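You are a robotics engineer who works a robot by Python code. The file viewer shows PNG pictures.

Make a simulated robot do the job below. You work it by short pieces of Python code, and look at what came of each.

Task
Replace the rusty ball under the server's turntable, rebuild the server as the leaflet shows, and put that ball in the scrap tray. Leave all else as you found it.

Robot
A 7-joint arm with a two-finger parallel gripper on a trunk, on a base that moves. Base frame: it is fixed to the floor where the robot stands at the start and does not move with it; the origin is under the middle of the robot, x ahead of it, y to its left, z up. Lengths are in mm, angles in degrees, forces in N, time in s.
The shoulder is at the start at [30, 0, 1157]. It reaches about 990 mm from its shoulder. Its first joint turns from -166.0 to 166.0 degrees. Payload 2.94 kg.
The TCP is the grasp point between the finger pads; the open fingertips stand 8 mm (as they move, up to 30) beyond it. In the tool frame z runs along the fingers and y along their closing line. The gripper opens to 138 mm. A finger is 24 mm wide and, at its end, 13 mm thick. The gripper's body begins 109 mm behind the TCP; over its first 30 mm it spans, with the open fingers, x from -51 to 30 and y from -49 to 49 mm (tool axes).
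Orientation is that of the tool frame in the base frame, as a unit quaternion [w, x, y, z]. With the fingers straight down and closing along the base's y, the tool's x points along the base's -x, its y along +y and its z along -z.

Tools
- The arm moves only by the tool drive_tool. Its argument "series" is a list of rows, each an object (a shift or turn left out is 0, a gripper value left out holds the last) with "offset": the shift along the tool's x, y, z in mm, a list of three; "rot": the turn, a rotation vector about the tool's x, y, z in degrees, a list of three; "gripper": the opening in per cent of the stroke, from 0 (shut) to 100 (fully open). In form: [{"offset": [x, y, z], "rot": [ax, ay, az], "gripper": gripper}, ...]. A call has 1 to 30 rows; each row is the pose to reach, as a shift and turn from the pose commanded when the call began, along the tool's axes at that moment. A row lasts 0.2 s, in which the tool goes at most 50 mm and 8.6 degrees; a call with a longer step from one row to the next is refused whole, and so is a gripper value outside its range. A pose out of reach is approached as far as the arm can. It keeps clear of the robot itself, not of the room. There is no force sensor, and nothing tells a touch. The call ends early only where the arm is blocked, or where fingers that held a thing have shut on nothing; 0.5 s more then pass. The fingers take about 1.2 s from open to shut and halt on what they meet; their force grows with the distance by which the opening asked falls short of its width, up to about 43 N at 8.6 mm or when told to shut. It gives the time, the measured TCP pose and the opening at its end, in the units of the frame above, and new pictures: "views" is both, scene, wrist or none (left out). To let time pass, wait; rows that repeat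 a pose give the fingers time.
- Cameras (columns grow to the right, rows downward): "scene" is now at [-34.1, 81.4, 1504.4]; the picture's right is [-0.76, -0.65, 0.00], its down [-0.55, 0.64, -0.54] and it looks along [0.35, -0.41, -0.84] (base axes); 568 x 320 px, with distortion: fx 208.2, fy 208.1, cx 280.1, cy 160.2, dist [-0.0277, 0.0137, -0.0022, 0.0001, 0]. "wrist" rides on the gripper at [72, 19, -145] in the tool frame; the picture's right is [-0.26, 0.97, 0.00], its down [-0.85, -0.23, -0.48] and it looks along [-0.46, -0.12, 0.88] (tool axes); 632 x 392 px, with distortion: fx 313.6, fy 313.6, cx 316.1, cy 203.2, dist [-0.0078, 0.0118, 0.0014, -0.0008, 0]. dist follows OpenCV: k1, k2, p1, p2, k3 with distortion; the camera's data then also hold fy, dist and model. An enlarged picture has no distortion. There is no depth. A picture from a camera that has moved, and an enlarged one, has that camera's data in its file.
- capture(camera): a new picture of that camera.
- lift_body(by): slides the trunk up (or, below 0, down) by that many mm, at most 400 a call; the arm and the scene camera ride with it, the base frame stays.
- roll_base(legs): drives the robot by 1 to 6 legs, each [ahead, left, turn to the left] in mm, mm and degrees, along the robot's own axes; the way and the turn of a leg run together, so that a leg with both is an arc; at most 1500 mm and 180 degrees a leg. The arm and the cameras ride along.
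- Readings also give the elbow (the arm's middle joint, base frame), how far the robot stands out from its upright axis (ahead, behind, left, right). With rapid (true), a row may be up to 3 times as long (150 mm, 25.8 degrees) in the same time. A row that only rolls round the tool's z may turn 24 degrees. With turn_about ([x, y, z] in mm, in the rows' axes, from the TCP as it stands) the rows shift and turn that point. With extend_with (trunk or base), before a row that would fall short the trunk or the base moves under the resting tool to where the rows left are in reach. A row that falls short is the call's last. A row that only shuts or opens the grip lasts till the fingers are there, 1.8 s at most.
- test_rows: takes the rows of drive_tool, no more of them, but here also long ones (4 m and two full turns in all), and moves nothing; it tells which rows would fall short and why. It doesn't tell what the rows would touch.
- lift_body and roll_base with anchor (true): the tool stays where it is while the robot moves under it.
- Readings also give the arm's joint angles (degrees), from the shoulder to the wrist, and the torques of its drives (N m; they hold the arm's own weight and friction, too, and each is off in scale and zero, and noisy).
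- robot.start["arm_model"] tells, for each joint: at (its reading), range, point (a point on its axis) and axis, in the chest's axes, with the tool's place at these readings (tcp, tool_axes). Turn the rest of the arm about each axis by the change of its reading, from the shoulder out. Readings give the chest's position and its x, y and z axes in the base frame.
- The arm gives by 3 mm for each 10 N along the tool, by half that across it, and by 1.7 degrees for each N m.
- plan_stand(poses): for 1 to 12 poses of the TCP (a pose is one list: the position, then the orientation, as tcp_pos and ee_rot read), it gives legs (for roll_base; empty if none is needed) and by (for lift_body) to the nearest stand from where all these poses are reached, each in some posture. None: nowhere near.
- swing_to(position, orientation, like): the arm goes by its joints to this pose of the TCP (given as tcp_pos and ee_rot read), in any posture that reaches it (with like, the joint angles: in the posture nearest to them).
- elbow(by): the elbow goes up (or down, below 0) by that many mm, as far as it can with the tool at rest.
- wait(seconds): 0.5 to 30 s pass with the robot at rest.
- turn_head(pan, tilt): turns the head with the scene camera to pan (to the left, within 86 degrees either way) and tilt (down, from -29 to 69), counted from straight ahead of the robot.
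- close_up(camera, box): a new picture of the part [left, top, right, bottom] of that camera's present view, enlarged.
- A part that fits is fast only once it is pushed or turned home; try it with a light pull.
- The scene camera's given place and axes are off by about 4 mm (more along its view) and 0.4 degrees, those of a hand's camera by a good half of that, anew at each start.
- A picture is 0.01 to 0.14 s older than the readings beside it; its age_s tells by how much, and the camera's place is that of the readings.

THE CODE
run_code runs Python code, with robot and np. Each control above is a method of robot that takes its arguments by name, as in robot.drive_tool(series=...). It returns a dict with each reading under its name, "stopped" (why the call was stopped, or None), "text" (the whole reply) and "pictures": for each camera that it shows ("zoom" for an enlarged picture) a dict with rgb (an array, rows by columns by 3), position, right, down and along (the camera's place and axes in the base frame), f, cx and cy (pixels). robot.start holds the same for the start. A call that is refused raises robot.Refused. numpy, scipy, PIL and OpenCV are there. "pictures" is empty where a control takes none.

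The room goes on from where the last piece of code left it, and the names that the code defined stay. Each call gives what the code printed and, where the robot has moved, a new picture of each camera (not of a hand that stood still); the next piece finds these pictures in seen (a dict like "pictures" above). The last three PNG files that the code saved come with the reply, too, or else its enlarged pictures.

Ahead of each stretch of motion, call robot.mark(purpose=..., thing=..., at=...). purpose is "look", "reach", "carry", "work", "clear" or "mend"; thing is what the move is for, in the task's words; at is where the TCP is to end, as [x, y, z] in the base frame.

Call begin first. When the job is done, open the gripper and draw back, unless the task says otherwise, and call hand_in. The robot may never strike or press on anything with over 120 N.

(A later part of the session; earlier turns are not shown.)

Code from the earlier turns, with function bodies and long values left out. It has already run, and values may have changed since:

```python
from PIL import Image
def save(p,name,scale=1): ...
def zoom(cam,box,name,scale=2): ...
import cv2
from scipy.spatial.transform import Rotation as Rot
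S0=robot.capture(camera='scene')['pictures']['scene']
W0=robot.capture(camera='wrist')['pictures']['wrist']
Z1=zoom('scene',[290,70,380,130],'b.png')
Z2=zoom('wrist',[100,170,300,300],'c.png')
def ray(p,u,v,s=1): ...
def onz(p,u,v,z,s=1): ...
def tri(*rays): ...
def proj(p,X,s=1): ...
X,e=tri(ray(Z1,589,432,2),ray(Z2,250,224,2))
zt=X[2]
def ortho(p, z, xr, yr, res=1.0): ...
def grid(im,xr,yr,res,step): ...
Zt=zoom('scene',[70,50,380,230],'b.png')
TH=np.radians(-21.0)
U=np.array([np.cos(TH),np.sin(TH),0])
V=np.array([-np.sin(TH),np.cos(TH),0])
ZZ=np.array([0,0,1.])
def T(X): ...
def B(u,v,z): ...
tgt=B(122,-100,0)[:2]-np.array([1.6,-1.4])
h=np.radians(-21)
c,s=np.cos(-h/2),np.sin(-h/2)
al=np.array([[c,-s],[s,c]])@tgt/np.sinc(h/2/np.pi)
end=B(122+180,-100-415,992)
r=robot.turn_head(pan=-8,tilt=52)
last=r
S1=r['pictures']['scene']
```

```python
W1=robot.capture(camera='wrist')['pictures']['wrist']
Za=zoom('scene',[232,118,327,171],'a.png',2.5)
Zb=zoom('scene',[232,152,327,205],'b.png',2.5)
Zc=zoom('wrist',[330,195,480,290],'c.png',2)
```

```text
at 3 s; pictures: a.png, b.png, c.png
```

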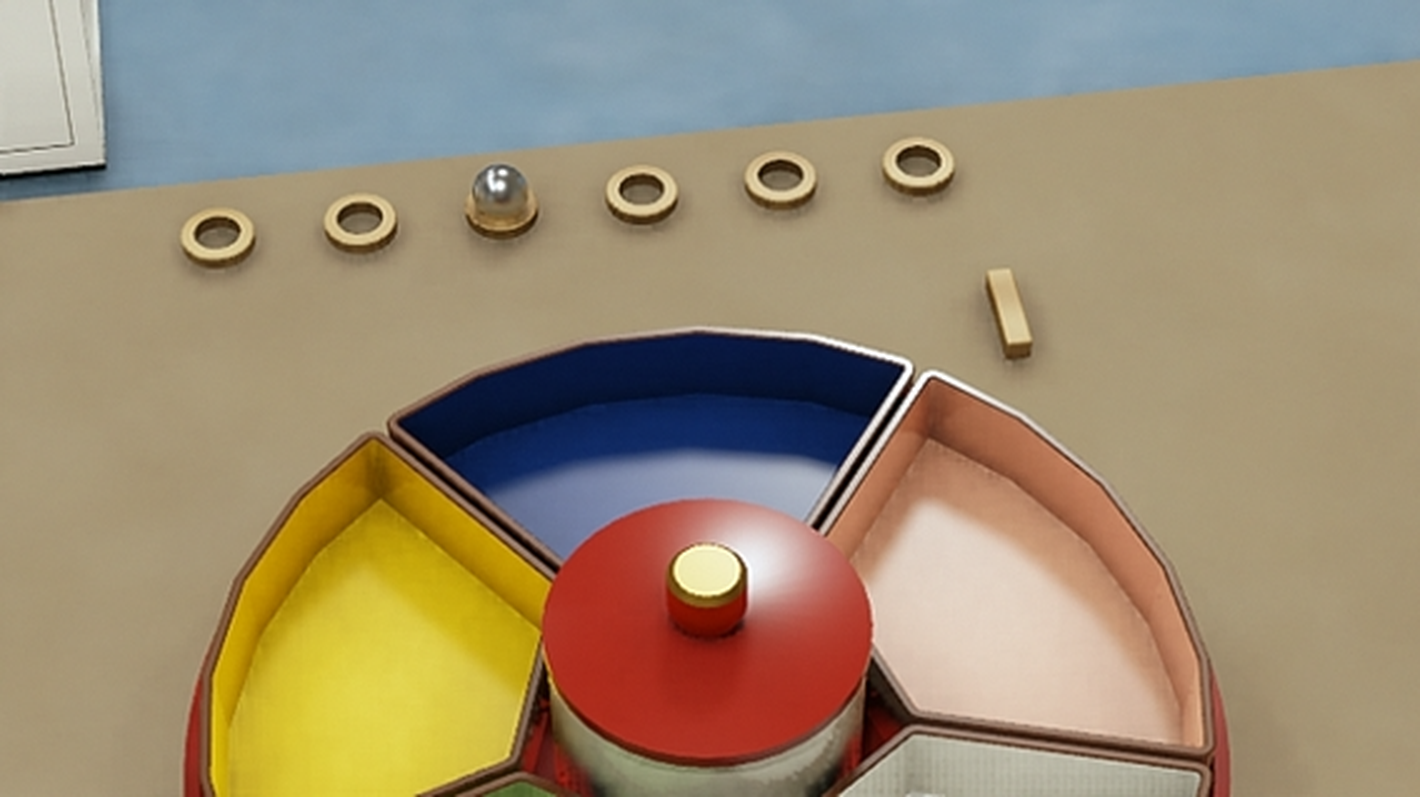

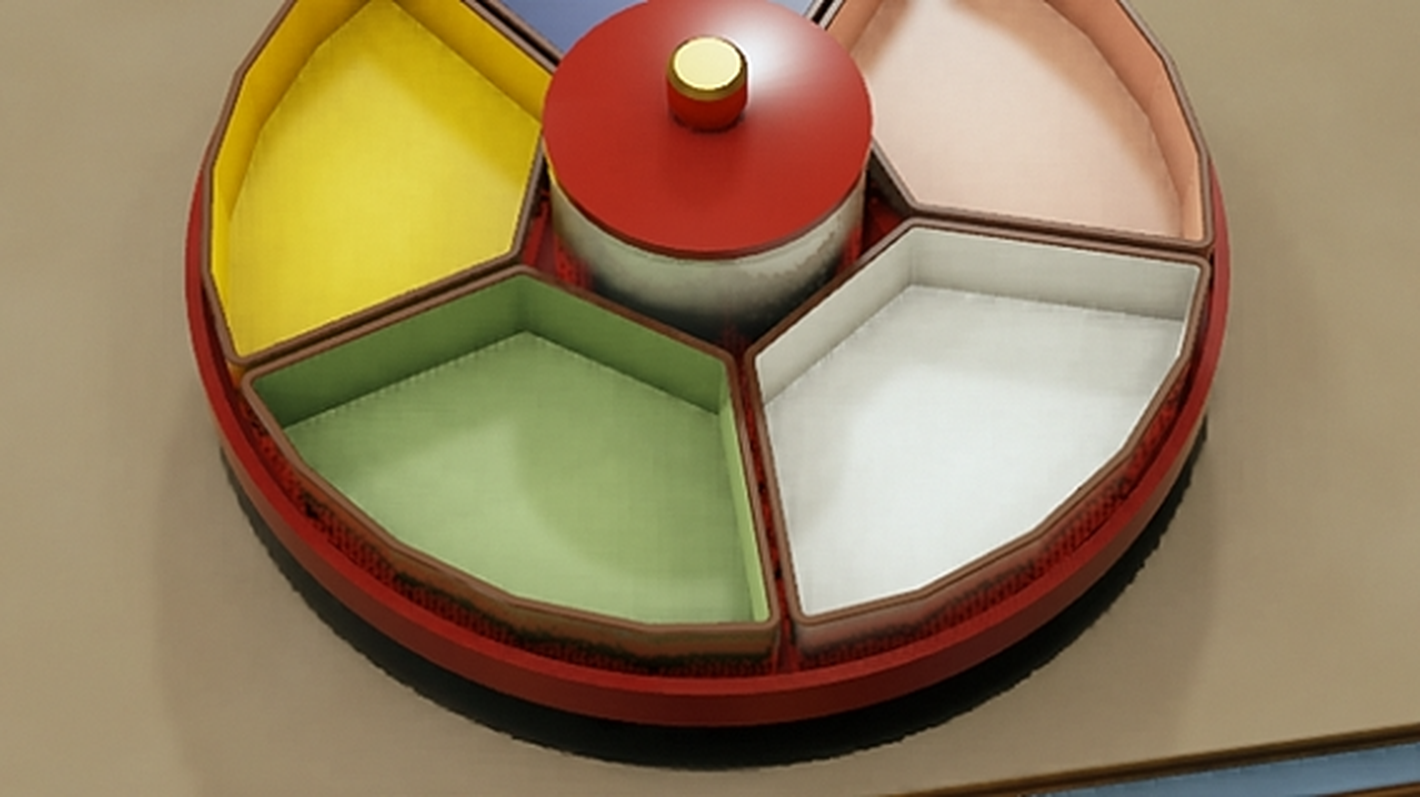

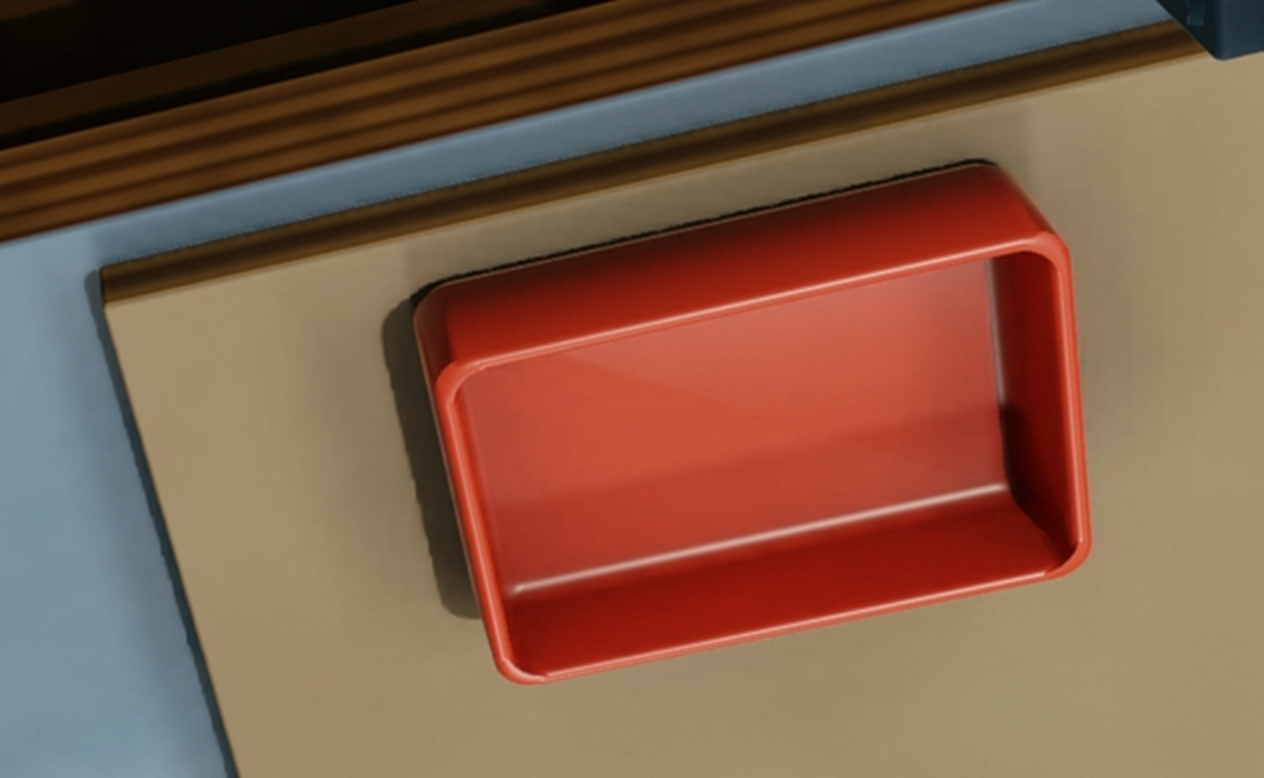

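```python
def tt(n,*r): X,e=tri(*r); print(n,T(X),e); return X
tt('matcorner',ray(Z1,589,432,2),ray(Z2,250,224,2),ray(Zc,105,305,2))
tt('matcorner w',ray(Z2,250,224,2),ray(Zc,105,305,2))
tt('knob',ray(Zt,571,204,2),ray(Za,707,570,2.5))
tt('YB',ray(Zt,496,202,2),ray(Za,384,430,2.5))
tt('YGo',ray(Zt,490,292,2),ray(Zb,241,373,2.5))
tt('YGi',ray(Zt,545,259,2),ray(Zb,520,262,2.5))
tt('ring1',ray(Zt,443,182,2),ray(Za,217,234,2.5))
tt('ring5',ray(Zt,566,141,2),ray(Za,780,176,2.5))
tt('matNL',ray(Zt,191,537,2),ray(S1,372,557,2.5))
for n,(u,v) in dict(ring1=(217,234),ring2=(360,220),ring4=(641,191),ring5=(780,176),ring6=(918,163),blka=(998,270),blkb=(1019,343)).items(): print(n,T(onz(Za,u,v,795,2.5)))
```

```text
matcorner [ 452.2 -525.4  806.4] [3.2, 3.1, 1.4]
matcorner w [ 446.6 -524.3  813.3] [0.4, 0.4]
knob [589.2 -40.6 928.4] [0.7, 0.7]
YB [681.9  32.2 888.1] [0.9, 0.9]
YGo [535.4  78.5 898.8] [0.9, 0.9]
YGi [568.6   9.2 883.8] [0.5, 0.5]
ring1 [826.7  79.3 827.1] [0.4, 0.4]
ring5 [824.3 -96.9 829.9] [1.1, 1.1]
matNL [451.2 438.8 812.7] [0.1, 0.1]
ring1 [859.8  81.5 795. ]
ring2 [859.6  34.9 795. ]
ring4 [859.8 -57.7 795. ]
ring5 [ 860.2 -104.2  795. ]
ring6 [ 859.7 -150.5  795. ]
blka [ 807.1 -166.9  795. ]
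blkb [ 774.5 -167.1  795. ]
at 3 s; pictures: none, as the robot has not moved
```

```python
def orthoT(p,z,ur,vr,res=1.0):
    us=np.arange(ur[1],ur[0],-res); vs=np.arange(vr[1],vr[0],-res)
    G=us[:,None,None]*U+vs[None,:,None]*V+z*ZZ
    uv=proj(p,G).astype(np.float32)
    return cv2.remap(p['rgb'],uv[...,0],uv[...,1],cv2.INTER_CUBIC)
def top(p,z,ur,vr,res,step,name):
    im=orthoT(p,z,ur,vr,res)
    Image.fromarray(grid(im,ur,vr,res,step) if step else im).save(name); return im
Zt1=zoom('scene',[120,85,420,250],'b.png',2.5)
top(Zt1,813,(400,960),(-720,560),0.9,50,'a.png');
```

```text
at 3 s; pictures: b.png, a.png
```

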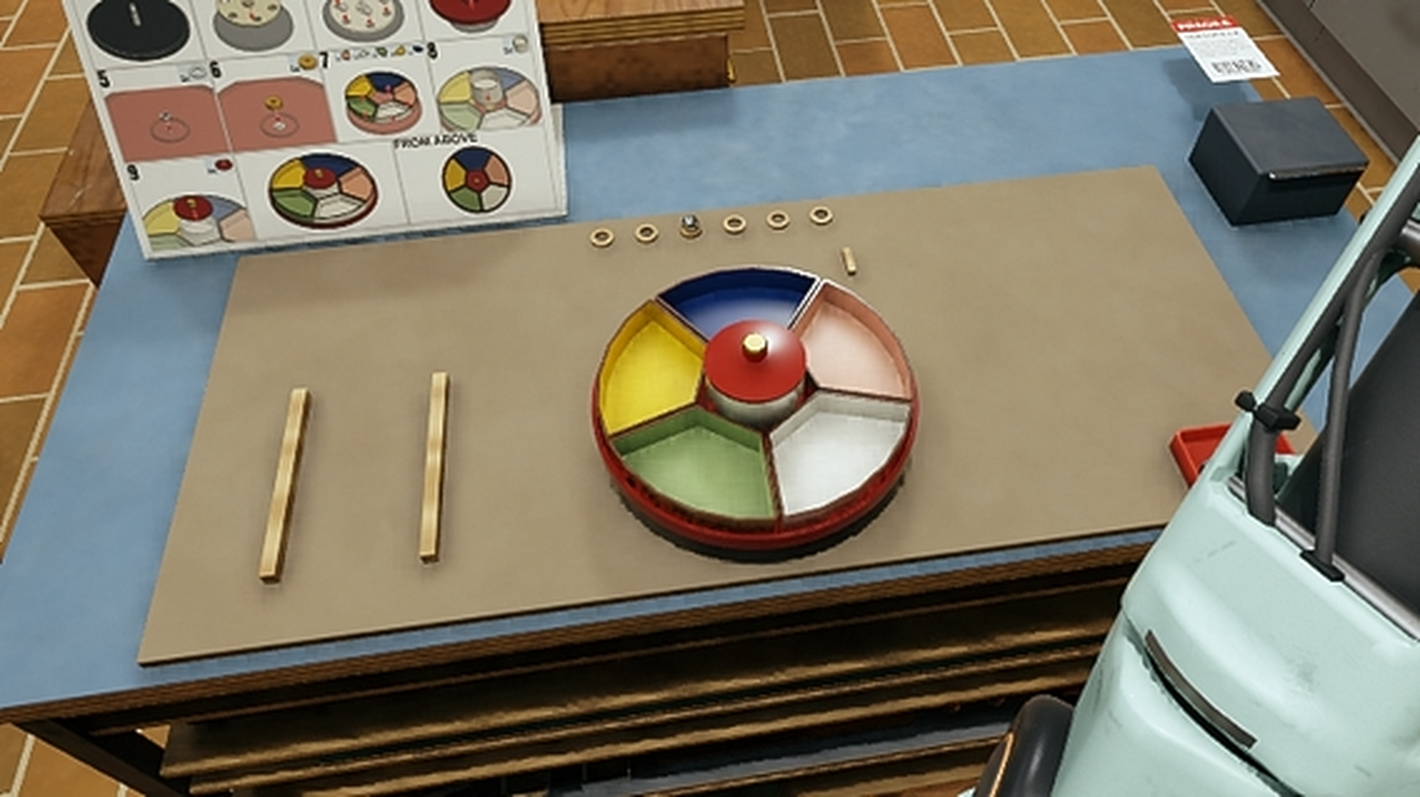

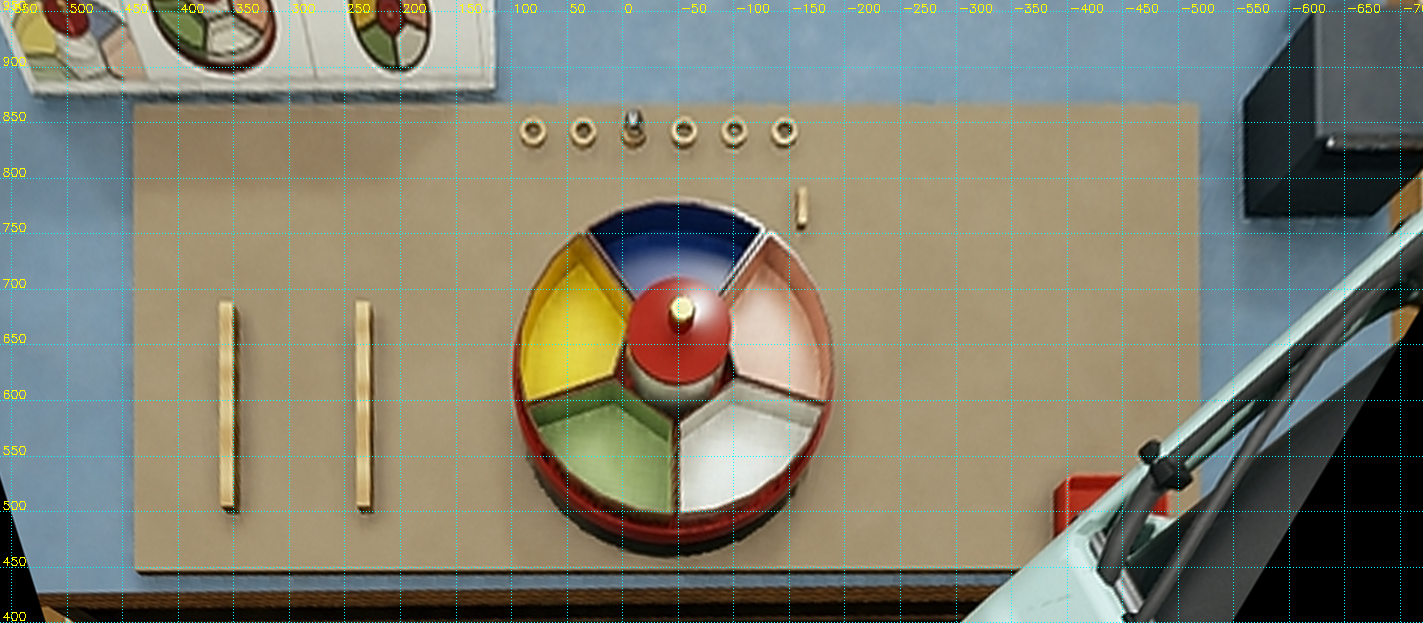

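```python
from scipy.spatial.transform import Slerp
R0=Rot.from_matrix(np.stack([-U,V,-ZZ],1))
def RY(psi,lean=None):
    R=Rot.from_rotvec(ZZ*np.radians(psi))*R0
    if lean is not None: R=Rot.from_rotvec(np.radians(B(*lean)))*R
    return R
def q2R(q): return Rot.from_quat([q[1],q[2],q[3],q[0]])
def state(r=None):
    r=r or last; R=q2R(r['ee_rot']); M=R.as_matrix()
    y=T(M[:,1]); z=T(M[:,2])
    return 't %.1f tcp %s yaw %.2f lean(u,v) %.2f %.2f grip %.1f stop %s j %s'%(r['t'],T(r['tcp_pos']),np.degrees(np.arctan2(-y[0],y[1])),np.degrees(z[0]),np.degrees(z[1]),r['grip_width'],r['stopped'],np.array(r['joint angles']))
CMD=dict(p=np.array(last['tcp_pos'],float),R=q2R(last['ee_rot']),g=138.0)
def plan(wps,vmax=230,acc=600,wmax=40):
    # wps: dicts p (table frame), R, g (mm), r (corner radius), v (speed limit on the way there)
    P=[CMD['p']];Rs=[CMD['R']];G=[CMD['g']];rad=[0];vl=[vmax]
    for w in wps:
        P.append(B(*w['p']) if 'p' in w else P[-1]);Rs.append(w.get('R',Rs[-1]));G.append(w.get('g',G[-1]));rad.append(w.get('r',30));vl.append(w.get('v',vmax))
    n=len(P)-1; P=np.array(P); L=np.maximum(np.linalg.norm(np.diff(P,axis=0),axis=1),1e-6)
    s=np.linspace(0,n,300*n+1)
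    X=np.stack([np.interp(s,range(n+1),P[:,k]) for k in range(3)],1)
    for i in range(1,n):
        a=min(rad[i]/L[i-1],0.5);b=min(rad[i]/L[i],0.5)
        if rad[i]<=0: continue
        m=(s>i-a)&(s<i+b); t=np.where(s[m]<i,0.5*(s[m]-i+a)/a,0.5+0.5*(s[m]-i)/b)[:,None]
        X[m]=(1-t)**2*(P[i]+(P[i-1]-P[i])*a)+2*t*(1-t)*P[i]+t**2*(P[i]+(P[i+1]-P[i])*b)
    sl=Slerp(range(n+1),Rot.concatenate(Rs)); RR=sl(s)
    dp=np.linalg.norm(np.diff(X,axis=0),axis=1); da=np.degrees((RR[:-1].inv()*RR[1:]).magnitude())
    d=np.maximum(np.maximum(dp,da*vmax/wmax),1e-6)
    v=np.array(vl,float)[np.clip(np.ceil(s).astype(int),1,n)]; v[0]=v[-1]=0
    for i in range(1,len(v)): v[i]=min(v[i],np.sqrt(v[i-1]**2+2*acc*d[i-1]))
    for i in range(len(v)-2,-1,-1): v[i]=min(v[i],np.sqrt(v[i+1]**2+2*acc*d[i]))
    t=np.r_[0,np.cumsum(2*d/(v[:-1]+v[1:]))]; N=max(1,int(np.ceil(t[-1]/0.2)))
    out=[]
    for k in range(1,N+1):
        sk=min(np.interp(t[-1]*k/N,t,s),n)
        out.append((np.array([np.interp(sk,s,X[:,j]) for j in range(3)]),sl([sk])[0],float(np.interp(sk,range(n+1),G))))
    return out
def rows(pl):
    Ri=CMD['R'].inv()
    return [dict(offset=Ri.apply(p-CMD['p']).tolist(),rot=np.degrees((Ri*R).as_rotvec()).tolist(),gripper=float(np.clip(g/138*100,0,100))) for p,R,g in pl]
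LOG=[]
def run(pl):
    global last
    while pl:
        part,pl=pl[:30],pl[30:]
        last=robot.drive_tool(series=rows(part))
        CMD.update(p=part[-1][0],R=part[-1][1],g=part[-1][2]); LOG.append((dict(CMD),last))
        if last['stopped']: print('STOPPED',last['text']); raise RuntimeError('stopped')
    print(state(),'| err',T(np.array(last['tcp_pos'])-CMD['p']),'tq',np.round(last['joint torques'],2).tolist())
def go(*wps,**k): run(plan(wps,**k))
def grip(mm): run([(CMD['p'],CMD['R'],mm)])
def mark(purpose,thing,p): robot.mark(purpose=purpose,thing=thing,at=[round(float(x),1) for x in B(*p)])
def test(*poses): print(robot.test_rows(series=rows([(B(*p),R,100) for p,R in poses]))['text'])
test(((570,-40,1010),RY(0)),((745,115,830),RY(0)),((838,-9,835),RY(0)),((765,-350,835),RY(0)),((630,-460,835),RY(0)),((587,290,850),RY(0)))
mark('reach','lid',(587,-40,925))
go(dict(p=(565,-40,1010),R=RY(0),g=60))
```

```text
every row is in reach
t 6.6 tcp [ 564.1  -38.2 1007.6] yaw 0.02 lean(u,v) -0.34 -0.06 grip 61.6 stop None j [-28.   17.9 -22.  115.7   8.9  48.2   0.6] | err [-0.9  1.8 -2.4] tq [0.6, -13.56, -2.05, -7.11, 0.33, 0.06, -0.12]
at 7 s; pictures: scene, wrist
```

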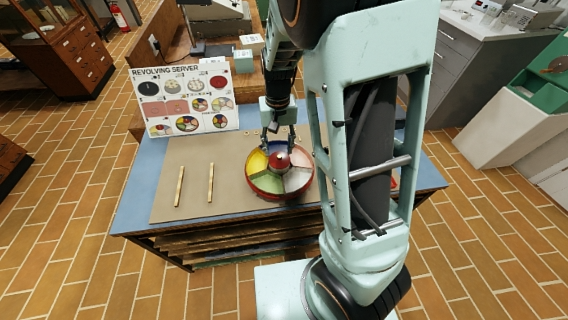

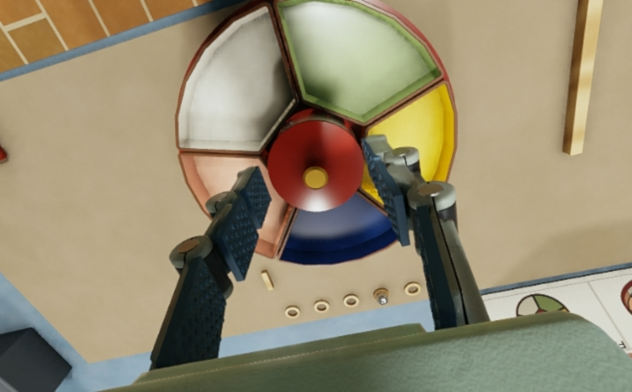

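```python
print(last['text'])
W2=seen['wrist']; r2=last
W2a=zoom('wrist',[150,0,480,205],'a.png',2)
W2b=zoom('wrist',[170,140,470,326],'b.png',2)
S2=zoom('scene',[232,122,327,175],'c.png',2.5)
def mosaic(cam,box,k=3):
    # stitch enlarged tiles into one undistorted picture, k times
    base=robot.capture(camera=cam)['pictures'][cam]; H,W=base['rgb'].shape[:2]
    f=base['f']*k; l,t,r_,b=box; w=int((r_-l)*k);h=int((b-t)*k)
    out=dict(position=base['position'],right=base['right'],down=base['down'],along=base['along'],f=f,cx=(base['cx']-l)*k,cy=(base['cy']-t)*k,cam=cam,tcp=np.array(last['tcp_pos']),q=last['ee_rot'],g=last['grip_width'])
    acc=np.zeros((h,w,3));wt=np.zeros((h,w,1))
    tw,th=W/k,H/k
    nx=max(1,int(np.ceil((r_-l-tw)/(tw*0.9)))+1);ny=max(1,int(np.ceil((b-t-th)/(th*0.9)))+1)
    for x0 in np.linspace(l,max(l,r_-tw),nx):
        for y0 in np.linspace(t,max(t,b-th),ny):
            x0=min(x0,W-tw);y0=min(y0,H-th)
            z=robot.close_up(camera=cam,box=[int(x0),int(y0),min(W,int(np.ceil(x0+tw))),min(H,int(np.ceil(y0+th)))])['pictures']['zoom']
            s=f/z['f'];M=np.array([[s,0,out['cx']-s*z['cx']],[0,s,out['cy']-s*z['cy']]])
            m=np.zeros(z['rgb'].shape[:2],np.float32);m[2:-2,2:-2]=1
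            m=cv2.warpAffine(m,M,(w,h))[...,None]
            acc+=cv2.warpAffine(z['rgb'].astype(np.float32),M,(w,h),flags=cv2.INTER_CUBIC,borderMode=cv2.BORDER_REPLICATE)*m;wt+=m
    out['rgb']=np.clip(acc/np.maximum(wt,1e-6),0,255).astype(np.uint8); return out
M2=mosaic('wrist',[140,0,620,340],3); save(M2,'a.png')
```

```text
t: 6.6
tcp_pos: [512.9, -237.8, 1007.6]
ee_rot: [-0.003, 0.182, 0.983, 0.0]
grip_width: 61.6
joint angles: [-28.0, 17.9, -22.0, 115.7, 8.9, 48.2, 0.6]
joint torques: [0.6, -13.56, -2.05, -7.11, 0.33, 0.06, -0.12]
elbow: [247.1, -141.5, 1487.7]
joints allow a turn about the tool's z of: [220.0, -190.0]
trunk travel left (down, up): [-378.0, 76.0]
robot x, y, heading: [79.4, -143.0, -21.3]
stands out: [494.0, 283.0, 283.0, 283.0]
chest position: [77.1, -136.7, 1156.6]
chest axes: [[0.9315, -0.3636, 0.0], [0.3636, 0.9315, 0.0], [0.0, 0.0, 1.0]]
head pan, tilt: [-8.0, 51.9]
at 7 s; pictures: b.png, c.png, a.png
```

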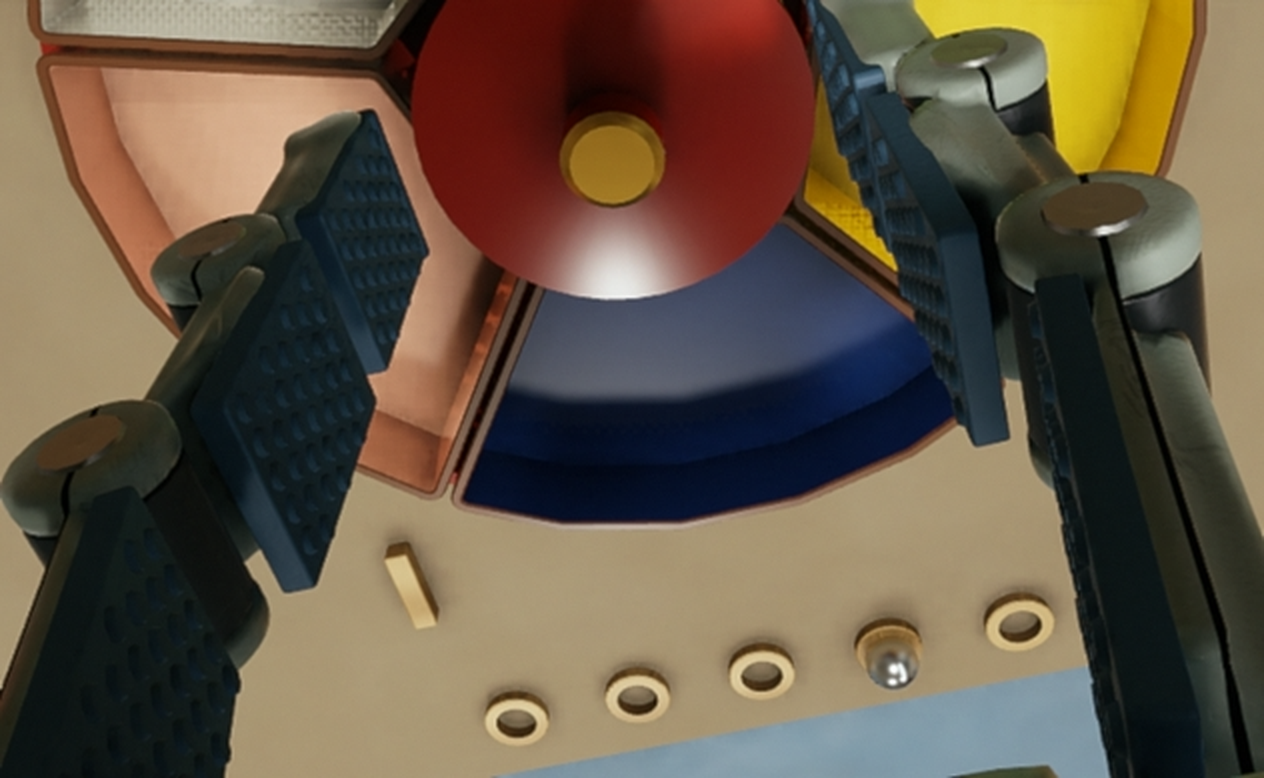

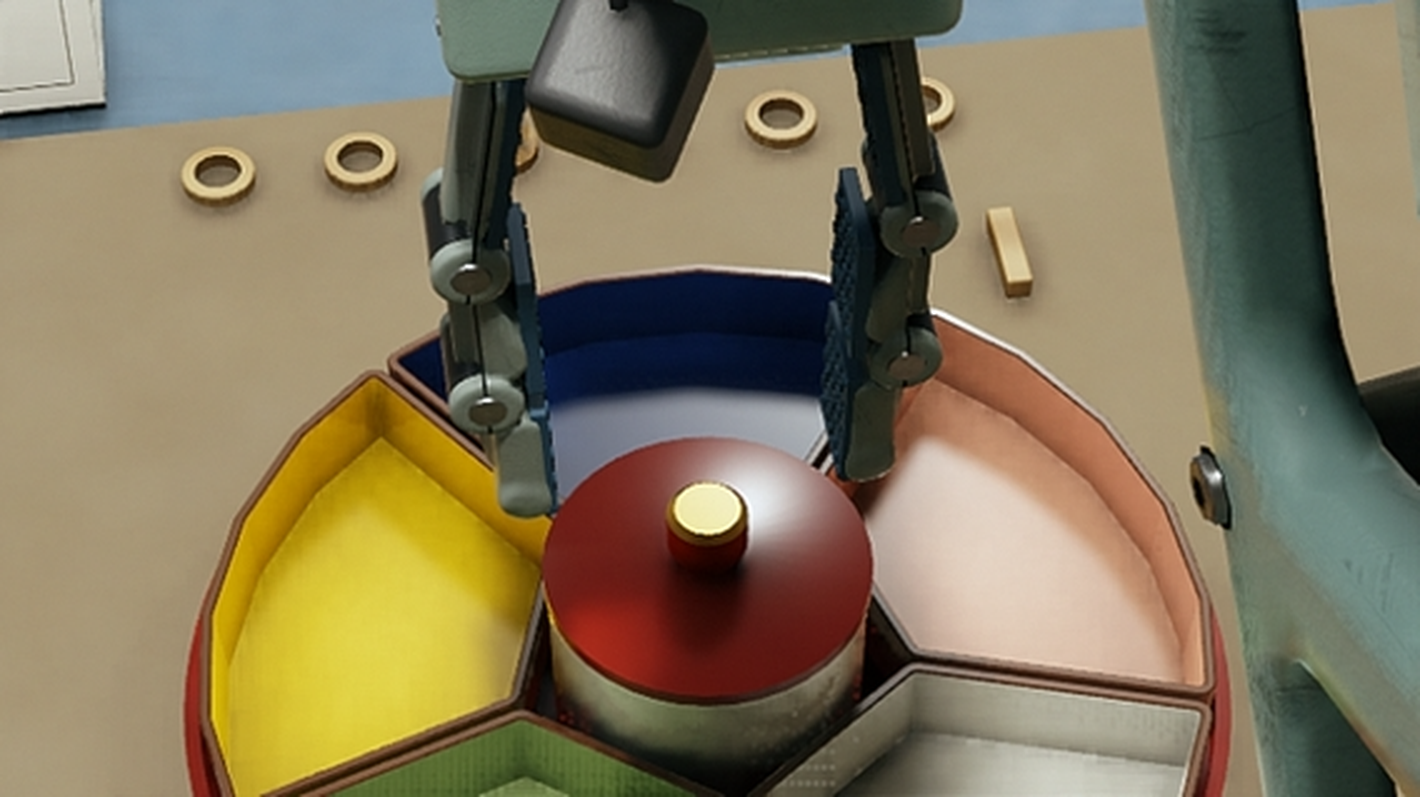

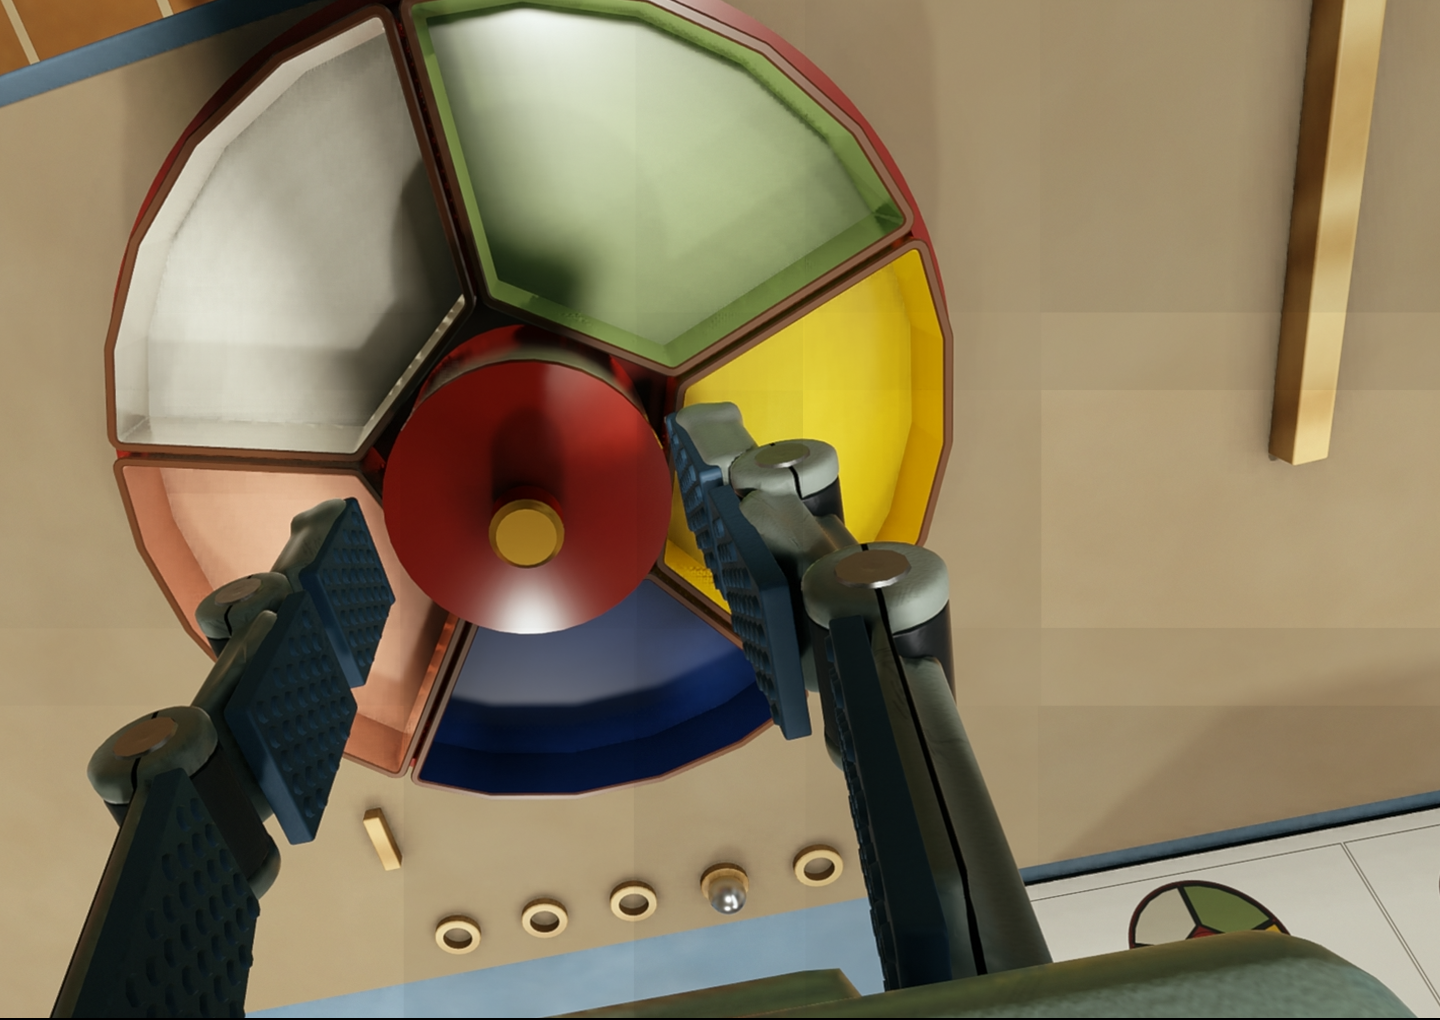

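```python
def intool(p,r=None):
    R=q2R(p['q'] if r is None else r['ee_rot']).inv(); t=np.array(p['tcp'] if r is None else r['tcp_pos'])
    o=dict(p); o['position']=R.apply(p['position']-t)
    for k in('right','down','along'): o[k]=R.apply(p[k])
    return o
for p,r in((W0,robot.start),(M2,None)):
    c=intool(p,r); print(c['position'],[np.round(c[k],4).tolist() for k in('right','down','along')])
c=intool(M2)
for z in (15,20,25,30): print(z,onz(c,355,498,z),onz(c,395,598,z),onz(c,668,415,z))
c=intool(W0,robot.start)
for z in (4,8,12): print(z,onz(c,188,197,z),onz(c,205,231,z),onz(c,444,130,z))
tt('knob',ray(M2,526,536),ray(Za,707,570,2.5))
tt('YGo',ray(M2,915,233),ray(Zb,241,373,2.5))
tt('YGi',ray(M2,674,376),ray(Zb,514,263,2.5))
tt('PWo',ray(M2,113,455),ray(Zb,1213,251,2.5))
tt('PWi',ray(M2,364,458),ray(Zb,913,217,2.5))
tt('BPo',ray(M2,409,779),ray(Za,920,366,2.5))
tt('GWi',ray(M2,479,303),ray(Zb,741,352,2.5))
tt('ring2',ray(M2,818,868),ray(Za,360,220,2.5))
tt('ring6',ray(M2,457,937),ray(Za,918,163,2.5))
tt('blkb',ray(M2,373,816),ray(Za,1019,343,2.5))
tt('blka',ray(M2,392,868),ray(Za,998,270,2.5))
tt('tipR',ray(M2,355,498),ray(S2,838,481,2.5))
tt('tipL',ray(M2,668,415),ray(S2,556,516,2.5))
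```

```text
[  71.1   19.9 -145.8] [[-0.2631, 0.9648, -0.0002], [-0.8484, -0.2315, -0.4759], [-0.4592, -0.125, 0.8795]]
[  71.3   19.  -145.1] [[-0.2624, 0.965, -0.0014], [-0.8479, -0.2313, -0.4769], [-0.4605, -0.1239, 0.8789]]
15 [ 18.  -27.9  15. ] [ -3.4 -27.6  15. ] [18.2 30.  15. ]
20 [ 16.3 -29.4  20. ] [ -5.7 -29.1  20. ] [16.5 30.4 20. ]
25 [ 14.6 -30.9  25. ] [ -8.1 -30.6  25. ] [14.9 30.7 25. ]
30 [ 13.  -32.3  30. ] [-10.4 -32.   30. ] [13.2 31.  30. ]
4 [ 14.7 -66.8   4. ] [ -7.8 -67.2   4. ] [15.5 68.9  4. ]
8 [ 13.2 -69.1   8. ] [ -9.9 -69.6   8. ] [14.  70.2  8. ]
12 [ 11.7 -71.4  12. ] [-12.  -71.9  12. ] [12.5 71.5 12. ]
knob [587.5 -43.3 930.7] [2.2, 2.2]
YGo [553.2  78.6 870.6] [1.7, 1.7]
YGi [573.9   6.9 874.6] [3.2, 3.2]
PWo [ 550.2 -164.4  879.9] [0.8, 0.8]
PWi [571.4 -91.8 879.3] [0.5, 0.5]
BPo [ 682.2 -113.4  891.3] [0.6, 0.6]
GWi [537.1 -43.9 879.1] [1.7, 1.7]
ring2 [875.9  35.2 779.3] [0.1, 0.1]
ring6 [ 806.2 -137.9  846.7] [0.0, 0.0]
blkb [ 741.2 -157.4  831.4] [0.1, 0.1]
blka [ 763.3 -154.8  841.1] [0.5, 0.5]
tipR [547.8 -66.4 985.1] [2.0, 2.0]
tipL [551.5  -4.8 977.2] [2.5, 2.5]
at 7 s; pictures: none, as the robot has not moved
```

```python
from scipy.optimize import least_squares
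def adj(p,d):
    o=dict(p);R=Rot.from_rotvec(np.radians(d[3:6]));o['position']=p['position']+d[:3]
    for k in('right','down','along'): o[k]=R.apply(p[k])
    return o
obs=[('knob',0,(526,536),Za,(707,570)),('YGo',1,(915,233),Zb,(241,373)),('PWo',1,(113,455),Zb,(1213,251)),('PWi',1,(364,458),Zb,(911,217)),('BPo',1,(409,779),Za,(920,366)),('GWi',1,(479,303),Zb,(741,352)),
('ring2',2,(818,868),Za,(360,220)),('ring4',2,(633.5,903.5),Za,(641,191)),('ring5',2,(544.5,920),Za,(780,176)),('ring6',2,(457.5,937),Za,(918,163)),('blkb',3,(373,816),Za,(1019,343)),('blka',3,(392,868),Za,(998,270))]
def f(x):
    d=x[:6];zs=x[6:];res=list(d[:3]/4)+list(d[3:]/0.4)
    for n,k,w,P,s in obs:
        res+=list((proj(adj(P,d),onz(M2,*w,zs[k]),2.5)[0]-s)/(1 if k in(0,2) else 2.5))
    return res
o=least_squares(f,np.r_[np.zeros(6),928,880,817,820]);print(np.round(o.x,2).tolist(),np.round(o.fun,1), np.sqrt(np.diag(np.linalg.inv(o.jac.T@o.jac))))
for n,k,w,P,s in obs: print(n,T(onz(M2,*w,o.x[6+k])))
dS=o.x[:6]
def circ(p,pts,z,s=1):
    Q=np.array([T(onz(p,u,v,z,s))[:2] for u,v in pts]);A=np.c_[2*Q,np.ones(len(Q))];w=np.linalg.lstsq(A,(Q**2).sum(1),rcond=None)[0]
    r=np.sqrt(w[2]+w[0]**2+w[1]**2);return np.r_[w[:2],r,np.std(np.linalg.norm(Q-w[:2],axis=1))]
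for z in(905,910,915): print(z,circ(M2,[(384,500),(527,360),(671,495),(527,633)],z))
top(M2,o.x[7],(440,740),(-190,110),0.3,20,'a.png');
```

```text
[-5.6, -3.76, -3.57, 0.16, -0.41, -0.2, 925.13, 873.83, 813.74, 815.38] [-1.4 -0.9 -0.9  0.4 -1.  -0.5  1.5 -0.3 -0.  -0.2 -0.3 -0.6 -2.3  0.7
 -0.7  0.5 -0.1  1.5 -0.  -0.   0.1 -0.5 -0.1  0.8  0.  -1.1 -1.3  0.9
  1.  -0.1] [3.  1.7 3.1 0.1 0.1 0.1 2.5 2.4 3.1 3.8]
knob [590.  -46.1 925.1]
YGo [551.6  75.9 873.8]
PWo [ 551.8 -168.5  873.8]
PWi [573.1 -93.8 873.8]
BPo [ 695.4 -120.3  873.8]
GWi [537.9 -46.1 873.8]
ring2 [840.9  30.2 813.7]
ring4 [840.5 -60.1 813.7]
ring5 [ 839.9 -105.2  813.7]
ring6 [ 839.9 -150.4  813.7]
blkb [ 753.6 -164.4  815.4]
blka [ 786.1 -166.4  815.4]
905 [589.8 -45.7  40.8   0.3]
910 [587.9 -45.2  40.    0.3]
915 [586.  -44.7  39.1   0.3]
at 7 s; pictures: a.png
```

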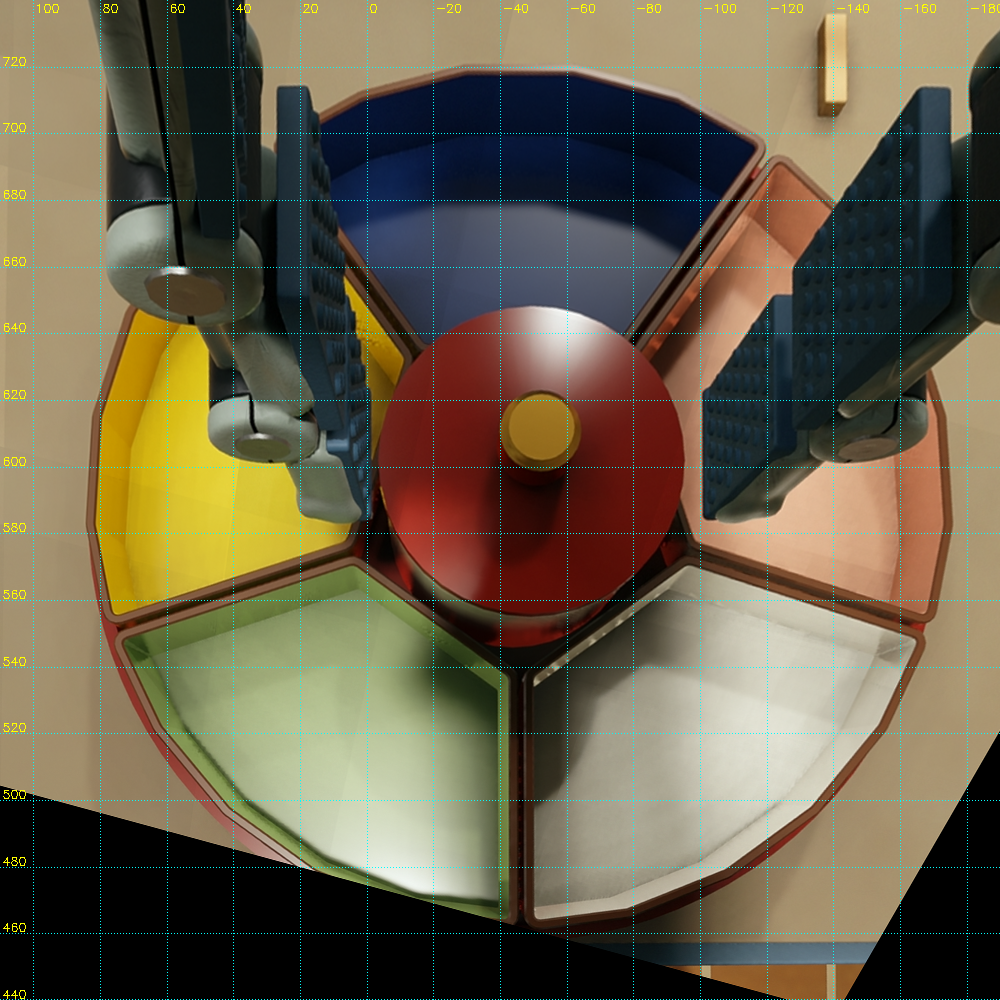

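```python
# fold the seen offset into my record of the commanded pose
CMD['p']=CMD['p']+B(-0.5,1.5,-2.0)
mark('reach','lid',(591,-46,941))
go(dict(p=(591,-46,975),g=48),dict(p=(591,-46,941),g=40,v=100))
M3=mosaic('wrist',[100,0,580,340],3); save(M3,'a.png')
c=intool(M3);print(c['position'])
S3=zoom('scene',[232,132,327,185],'c.png',2)
```

```text
t 8.0 tcp [591.5 -48.4 941.6] yaw -0.09 lean(u,v) 0.11 0.02 grip 41.8 stop None j [-23.   28.1 -19.3 113.5  13.7  40.5  -5. ] | err [ 0.5 -2.4  0.6] tq [0.64, -15.54, -2.55, -6.39, 0.33, 0.01, -0.1]
[  71.    20.1 -147. ]
at 8 s; pictures: scene, wrist, a.png, c.png
```

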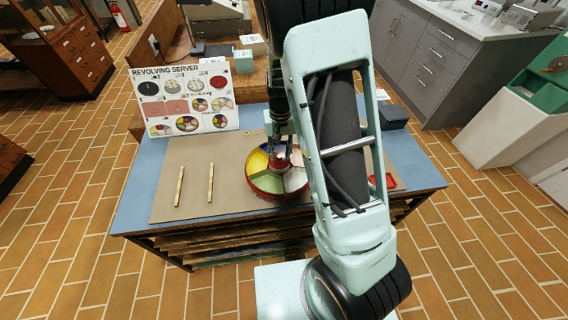

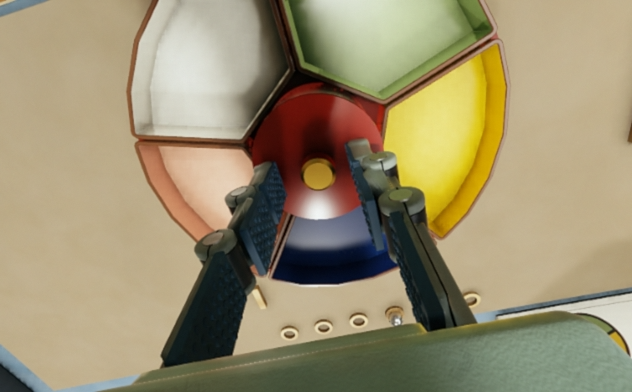

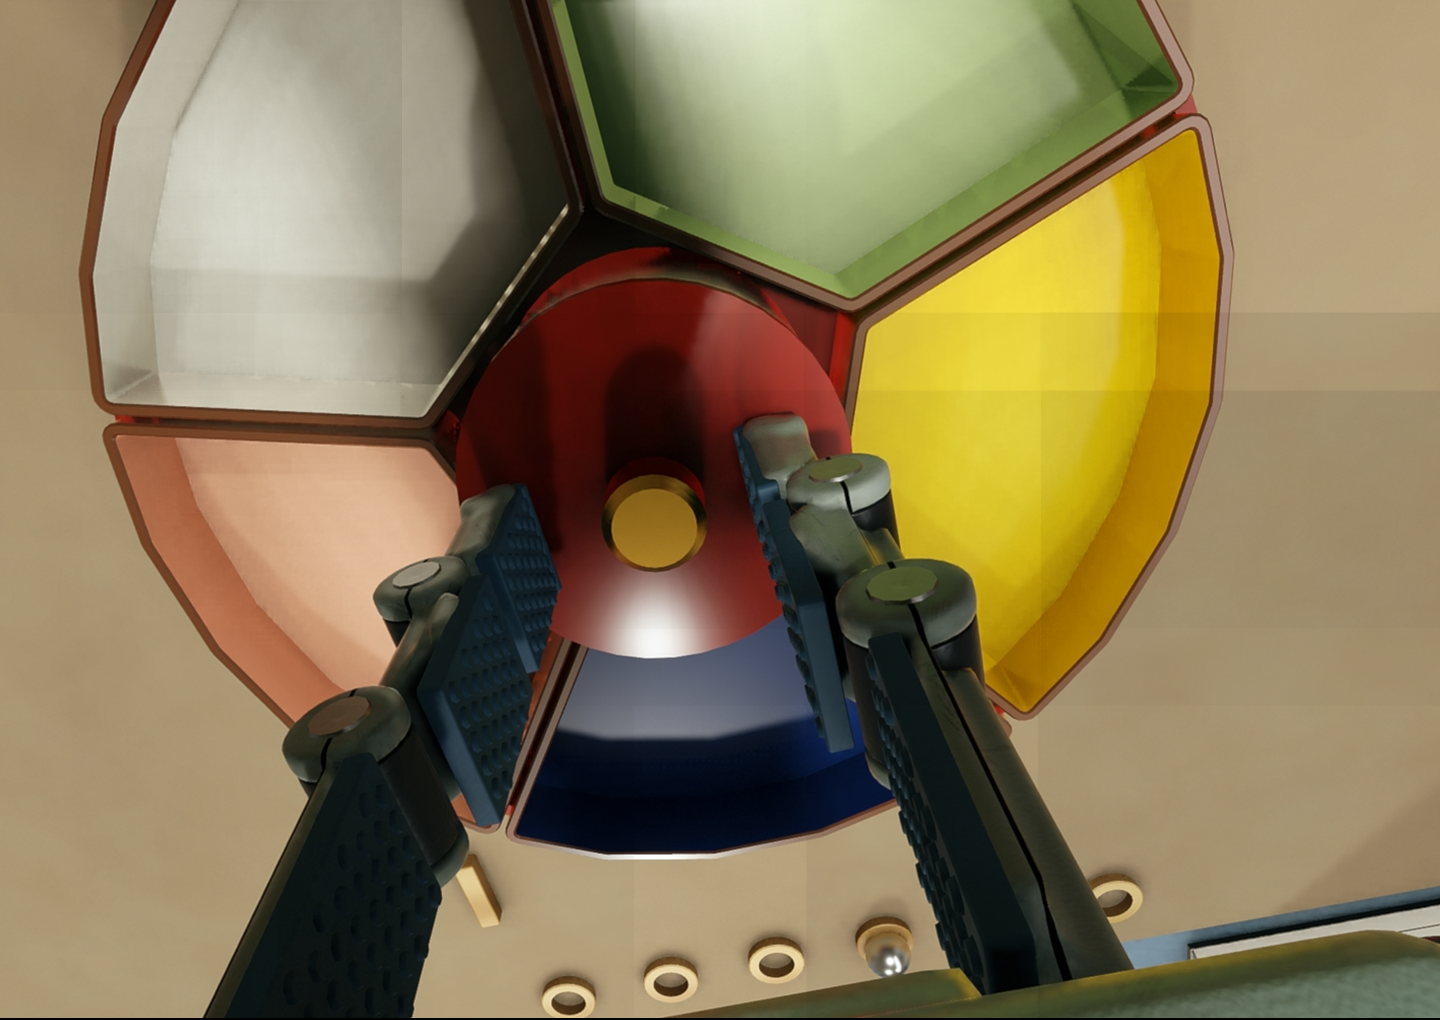

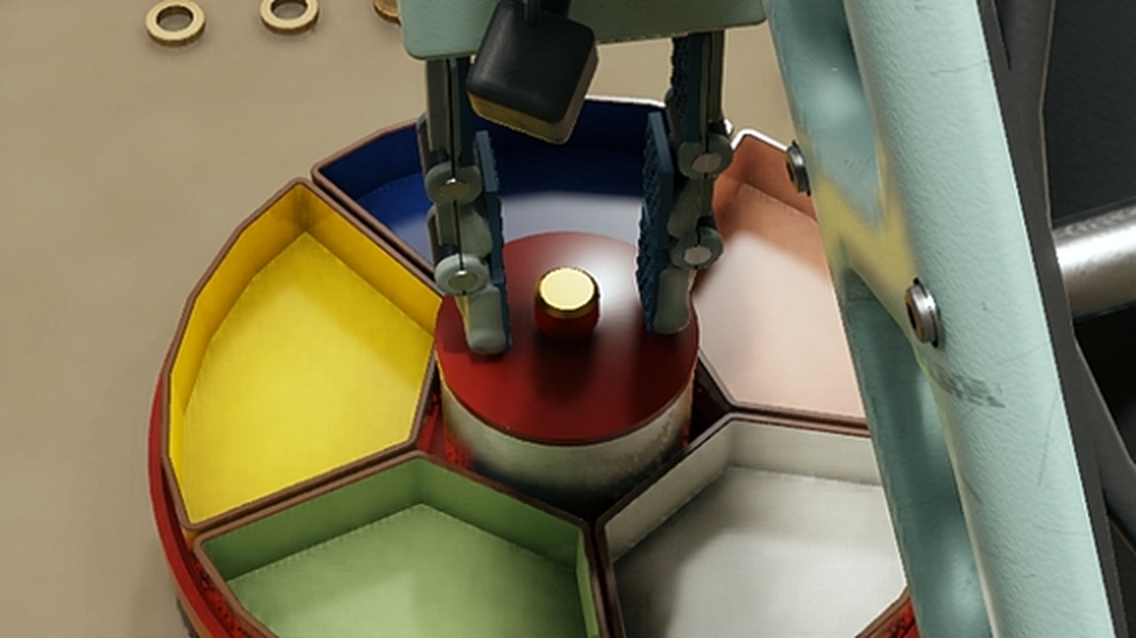

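```python
AM=robot.start['arm_model']
def fk(q):
    R=np.eye(3);t=np.zeros(3)
    for i in range(7):
        Ri=Rot.from_rotvec(np.array(AM['axis'][i])*np.radians(q[i]-AM['at'][i])).as_matrix();p=np.array(AM['point'][i])
        t=t+R@(p-Ri@p);R=R@Ri
    return R@np.array(AM['tcp'])+t,R@np.array(AM['tool_axes']).T
CAMP=np.array([72,19,-145.]);cc=intool(W0,robot.start);CAMR=Rot.from_matrix(np.stack([cc['right'],cc['down'],cc['along']],1))
def toolfromcam(p):
    R=Rot.from_matrix(np.stack([p['right'],p['down'],p['along']],1))*CAMR.inv()
    return p['position']-R.apply(CAMP),R
for p,r in((W0,robot.start),(M2,r2),(M3,last)):
    t,R=fk(r['joint angles']);A=np.array(r['chest axes']).T
    tc,Rc=toolfromcam(p)
    print('read',T(r['tcp_pos']),'fk',T(A@t+r['chest position']),'cam',T(tc),'chest',r['chest position'],np.round(np.degrees(T((A@R)[:,2])[:2]),2).tolist(),np.round(np.degrees(T(Rc.as_matrix()[:,2])[:2]),2).tolist())
print(S1['position'],S2['position'],S3['position'])
for n,a,b in[('knob',(526,536),(654,529.5)),('YGo',(915,233),(1199,104)),('PWo',(113,455),(100,418)),('BPo',(409,779),(502,836)),('ring4',(633.5,903.5),(776,963.5)),('ring6',(457.5,937),(568.5,1001))]:
    tt(n,ray(M2,*a),ray(M3,*b))
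c=intool(M3);c['position']=CAMP
for z in (28,30,32): print(z,onz(c,525,485,z),onz(c,561,585,z),onz(c,734,429,z))
for z in (14,16,18): print(z,onz(c,654,529.5,z))
```

```text
read [ 319.  -323.5  992.4] fk [ 318.6 -323.5  993.4] cam [ 319.5 -322.3  993.2] chest [-0.6, -0.9, 1158.3] [-0.03, 0.03] [0.0, 0.0]
read [ 564.1  -38.2 1007.6] fk [ 563.1  -37.6 1008.2] cam [ 565.   -38.  1007.8] chest [77.1, -136.7, 1156.6] [-0.23, -0.01] [-0.26, -0.01]
read [591.5 -48.4 941.6] fk [591.1 -49.  942.8] cam [592.7 -47.4 943.8] chest [77.1, -136.7, 1156.6] [0.08, -0.1] [0.16, -0.14]
[ 118.5  -19.4 1511. ] [ 118.6  -19.4 1510.4] [ 118.6  -19.4 1510.4]
knob [591.2 -46.5 922.1] [0.0, 0.0]
YGo [548.5  71.  888. ] [0.2, 0.2]
PWo [ 549.  -161.7  886.2] [0.3, 0.3]
BPo [ 686.1 -115.8  886.5] [0.2, 0.2]
ring4 [832.7 -59.2 821.4] [0.0, 0.0]
ring6 [ 831.  -147.   822.5] [0.0, 0.0]
28 [ 14.3 -21.8  28. ] [ -8.4 -21.6  28. ] [14.8 20.1 28. ]
30 [ 13.6 -22.3  30. ] [ -9.4 -22.1  30. ] [14.1 20.1 30. ]
32 [ 13.  -22.8  32. ] [-10.3 -22.6  32. ] [13.4 20.1 32. ]
14 [ 4.6  1.6 14. ]
16 [ 3.7  1.4 16. ]
18 [ 2.9  1.2 18. ]
at 8 s; pictures: none, as the robot has not moved
```

```python
r3=last
go(dict(p=(590.5,-44.2,940),g=27)); grip(13)
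r4=last
M4=mosaic('wrist',[100,0,580,340],3); save(M4,'a.png')
```

```text
t 8.7 tcp [590.9 -46.5 942.3] yaw -0.09 lean(u,v) 0.11 0.02 grip 27.4 stop None j [-23.3  28.2 -19.2 113.6  13.8  40.3  -4.7] | err [ 0.4 -2.3  2.3] tq [0.3, -15.32, -2.82, -6.91, 0.26, 0.1, -0.1]
t 9.5 tcp [591.  -46.5 942.2] yaw -0.09 lean(u,v) 0.11 0.02 grip 20.3 stop None j [-23.3  28.2 -19.2 113.6  13.7  40.3  -4.7] | err [ 0.5 -2.3  2.2] tq [0.19, -15.28, -2.88, -6.94, 0.26, 0.09, -0.02]
at 10 s; pictures: scene, wrist, a.png
```

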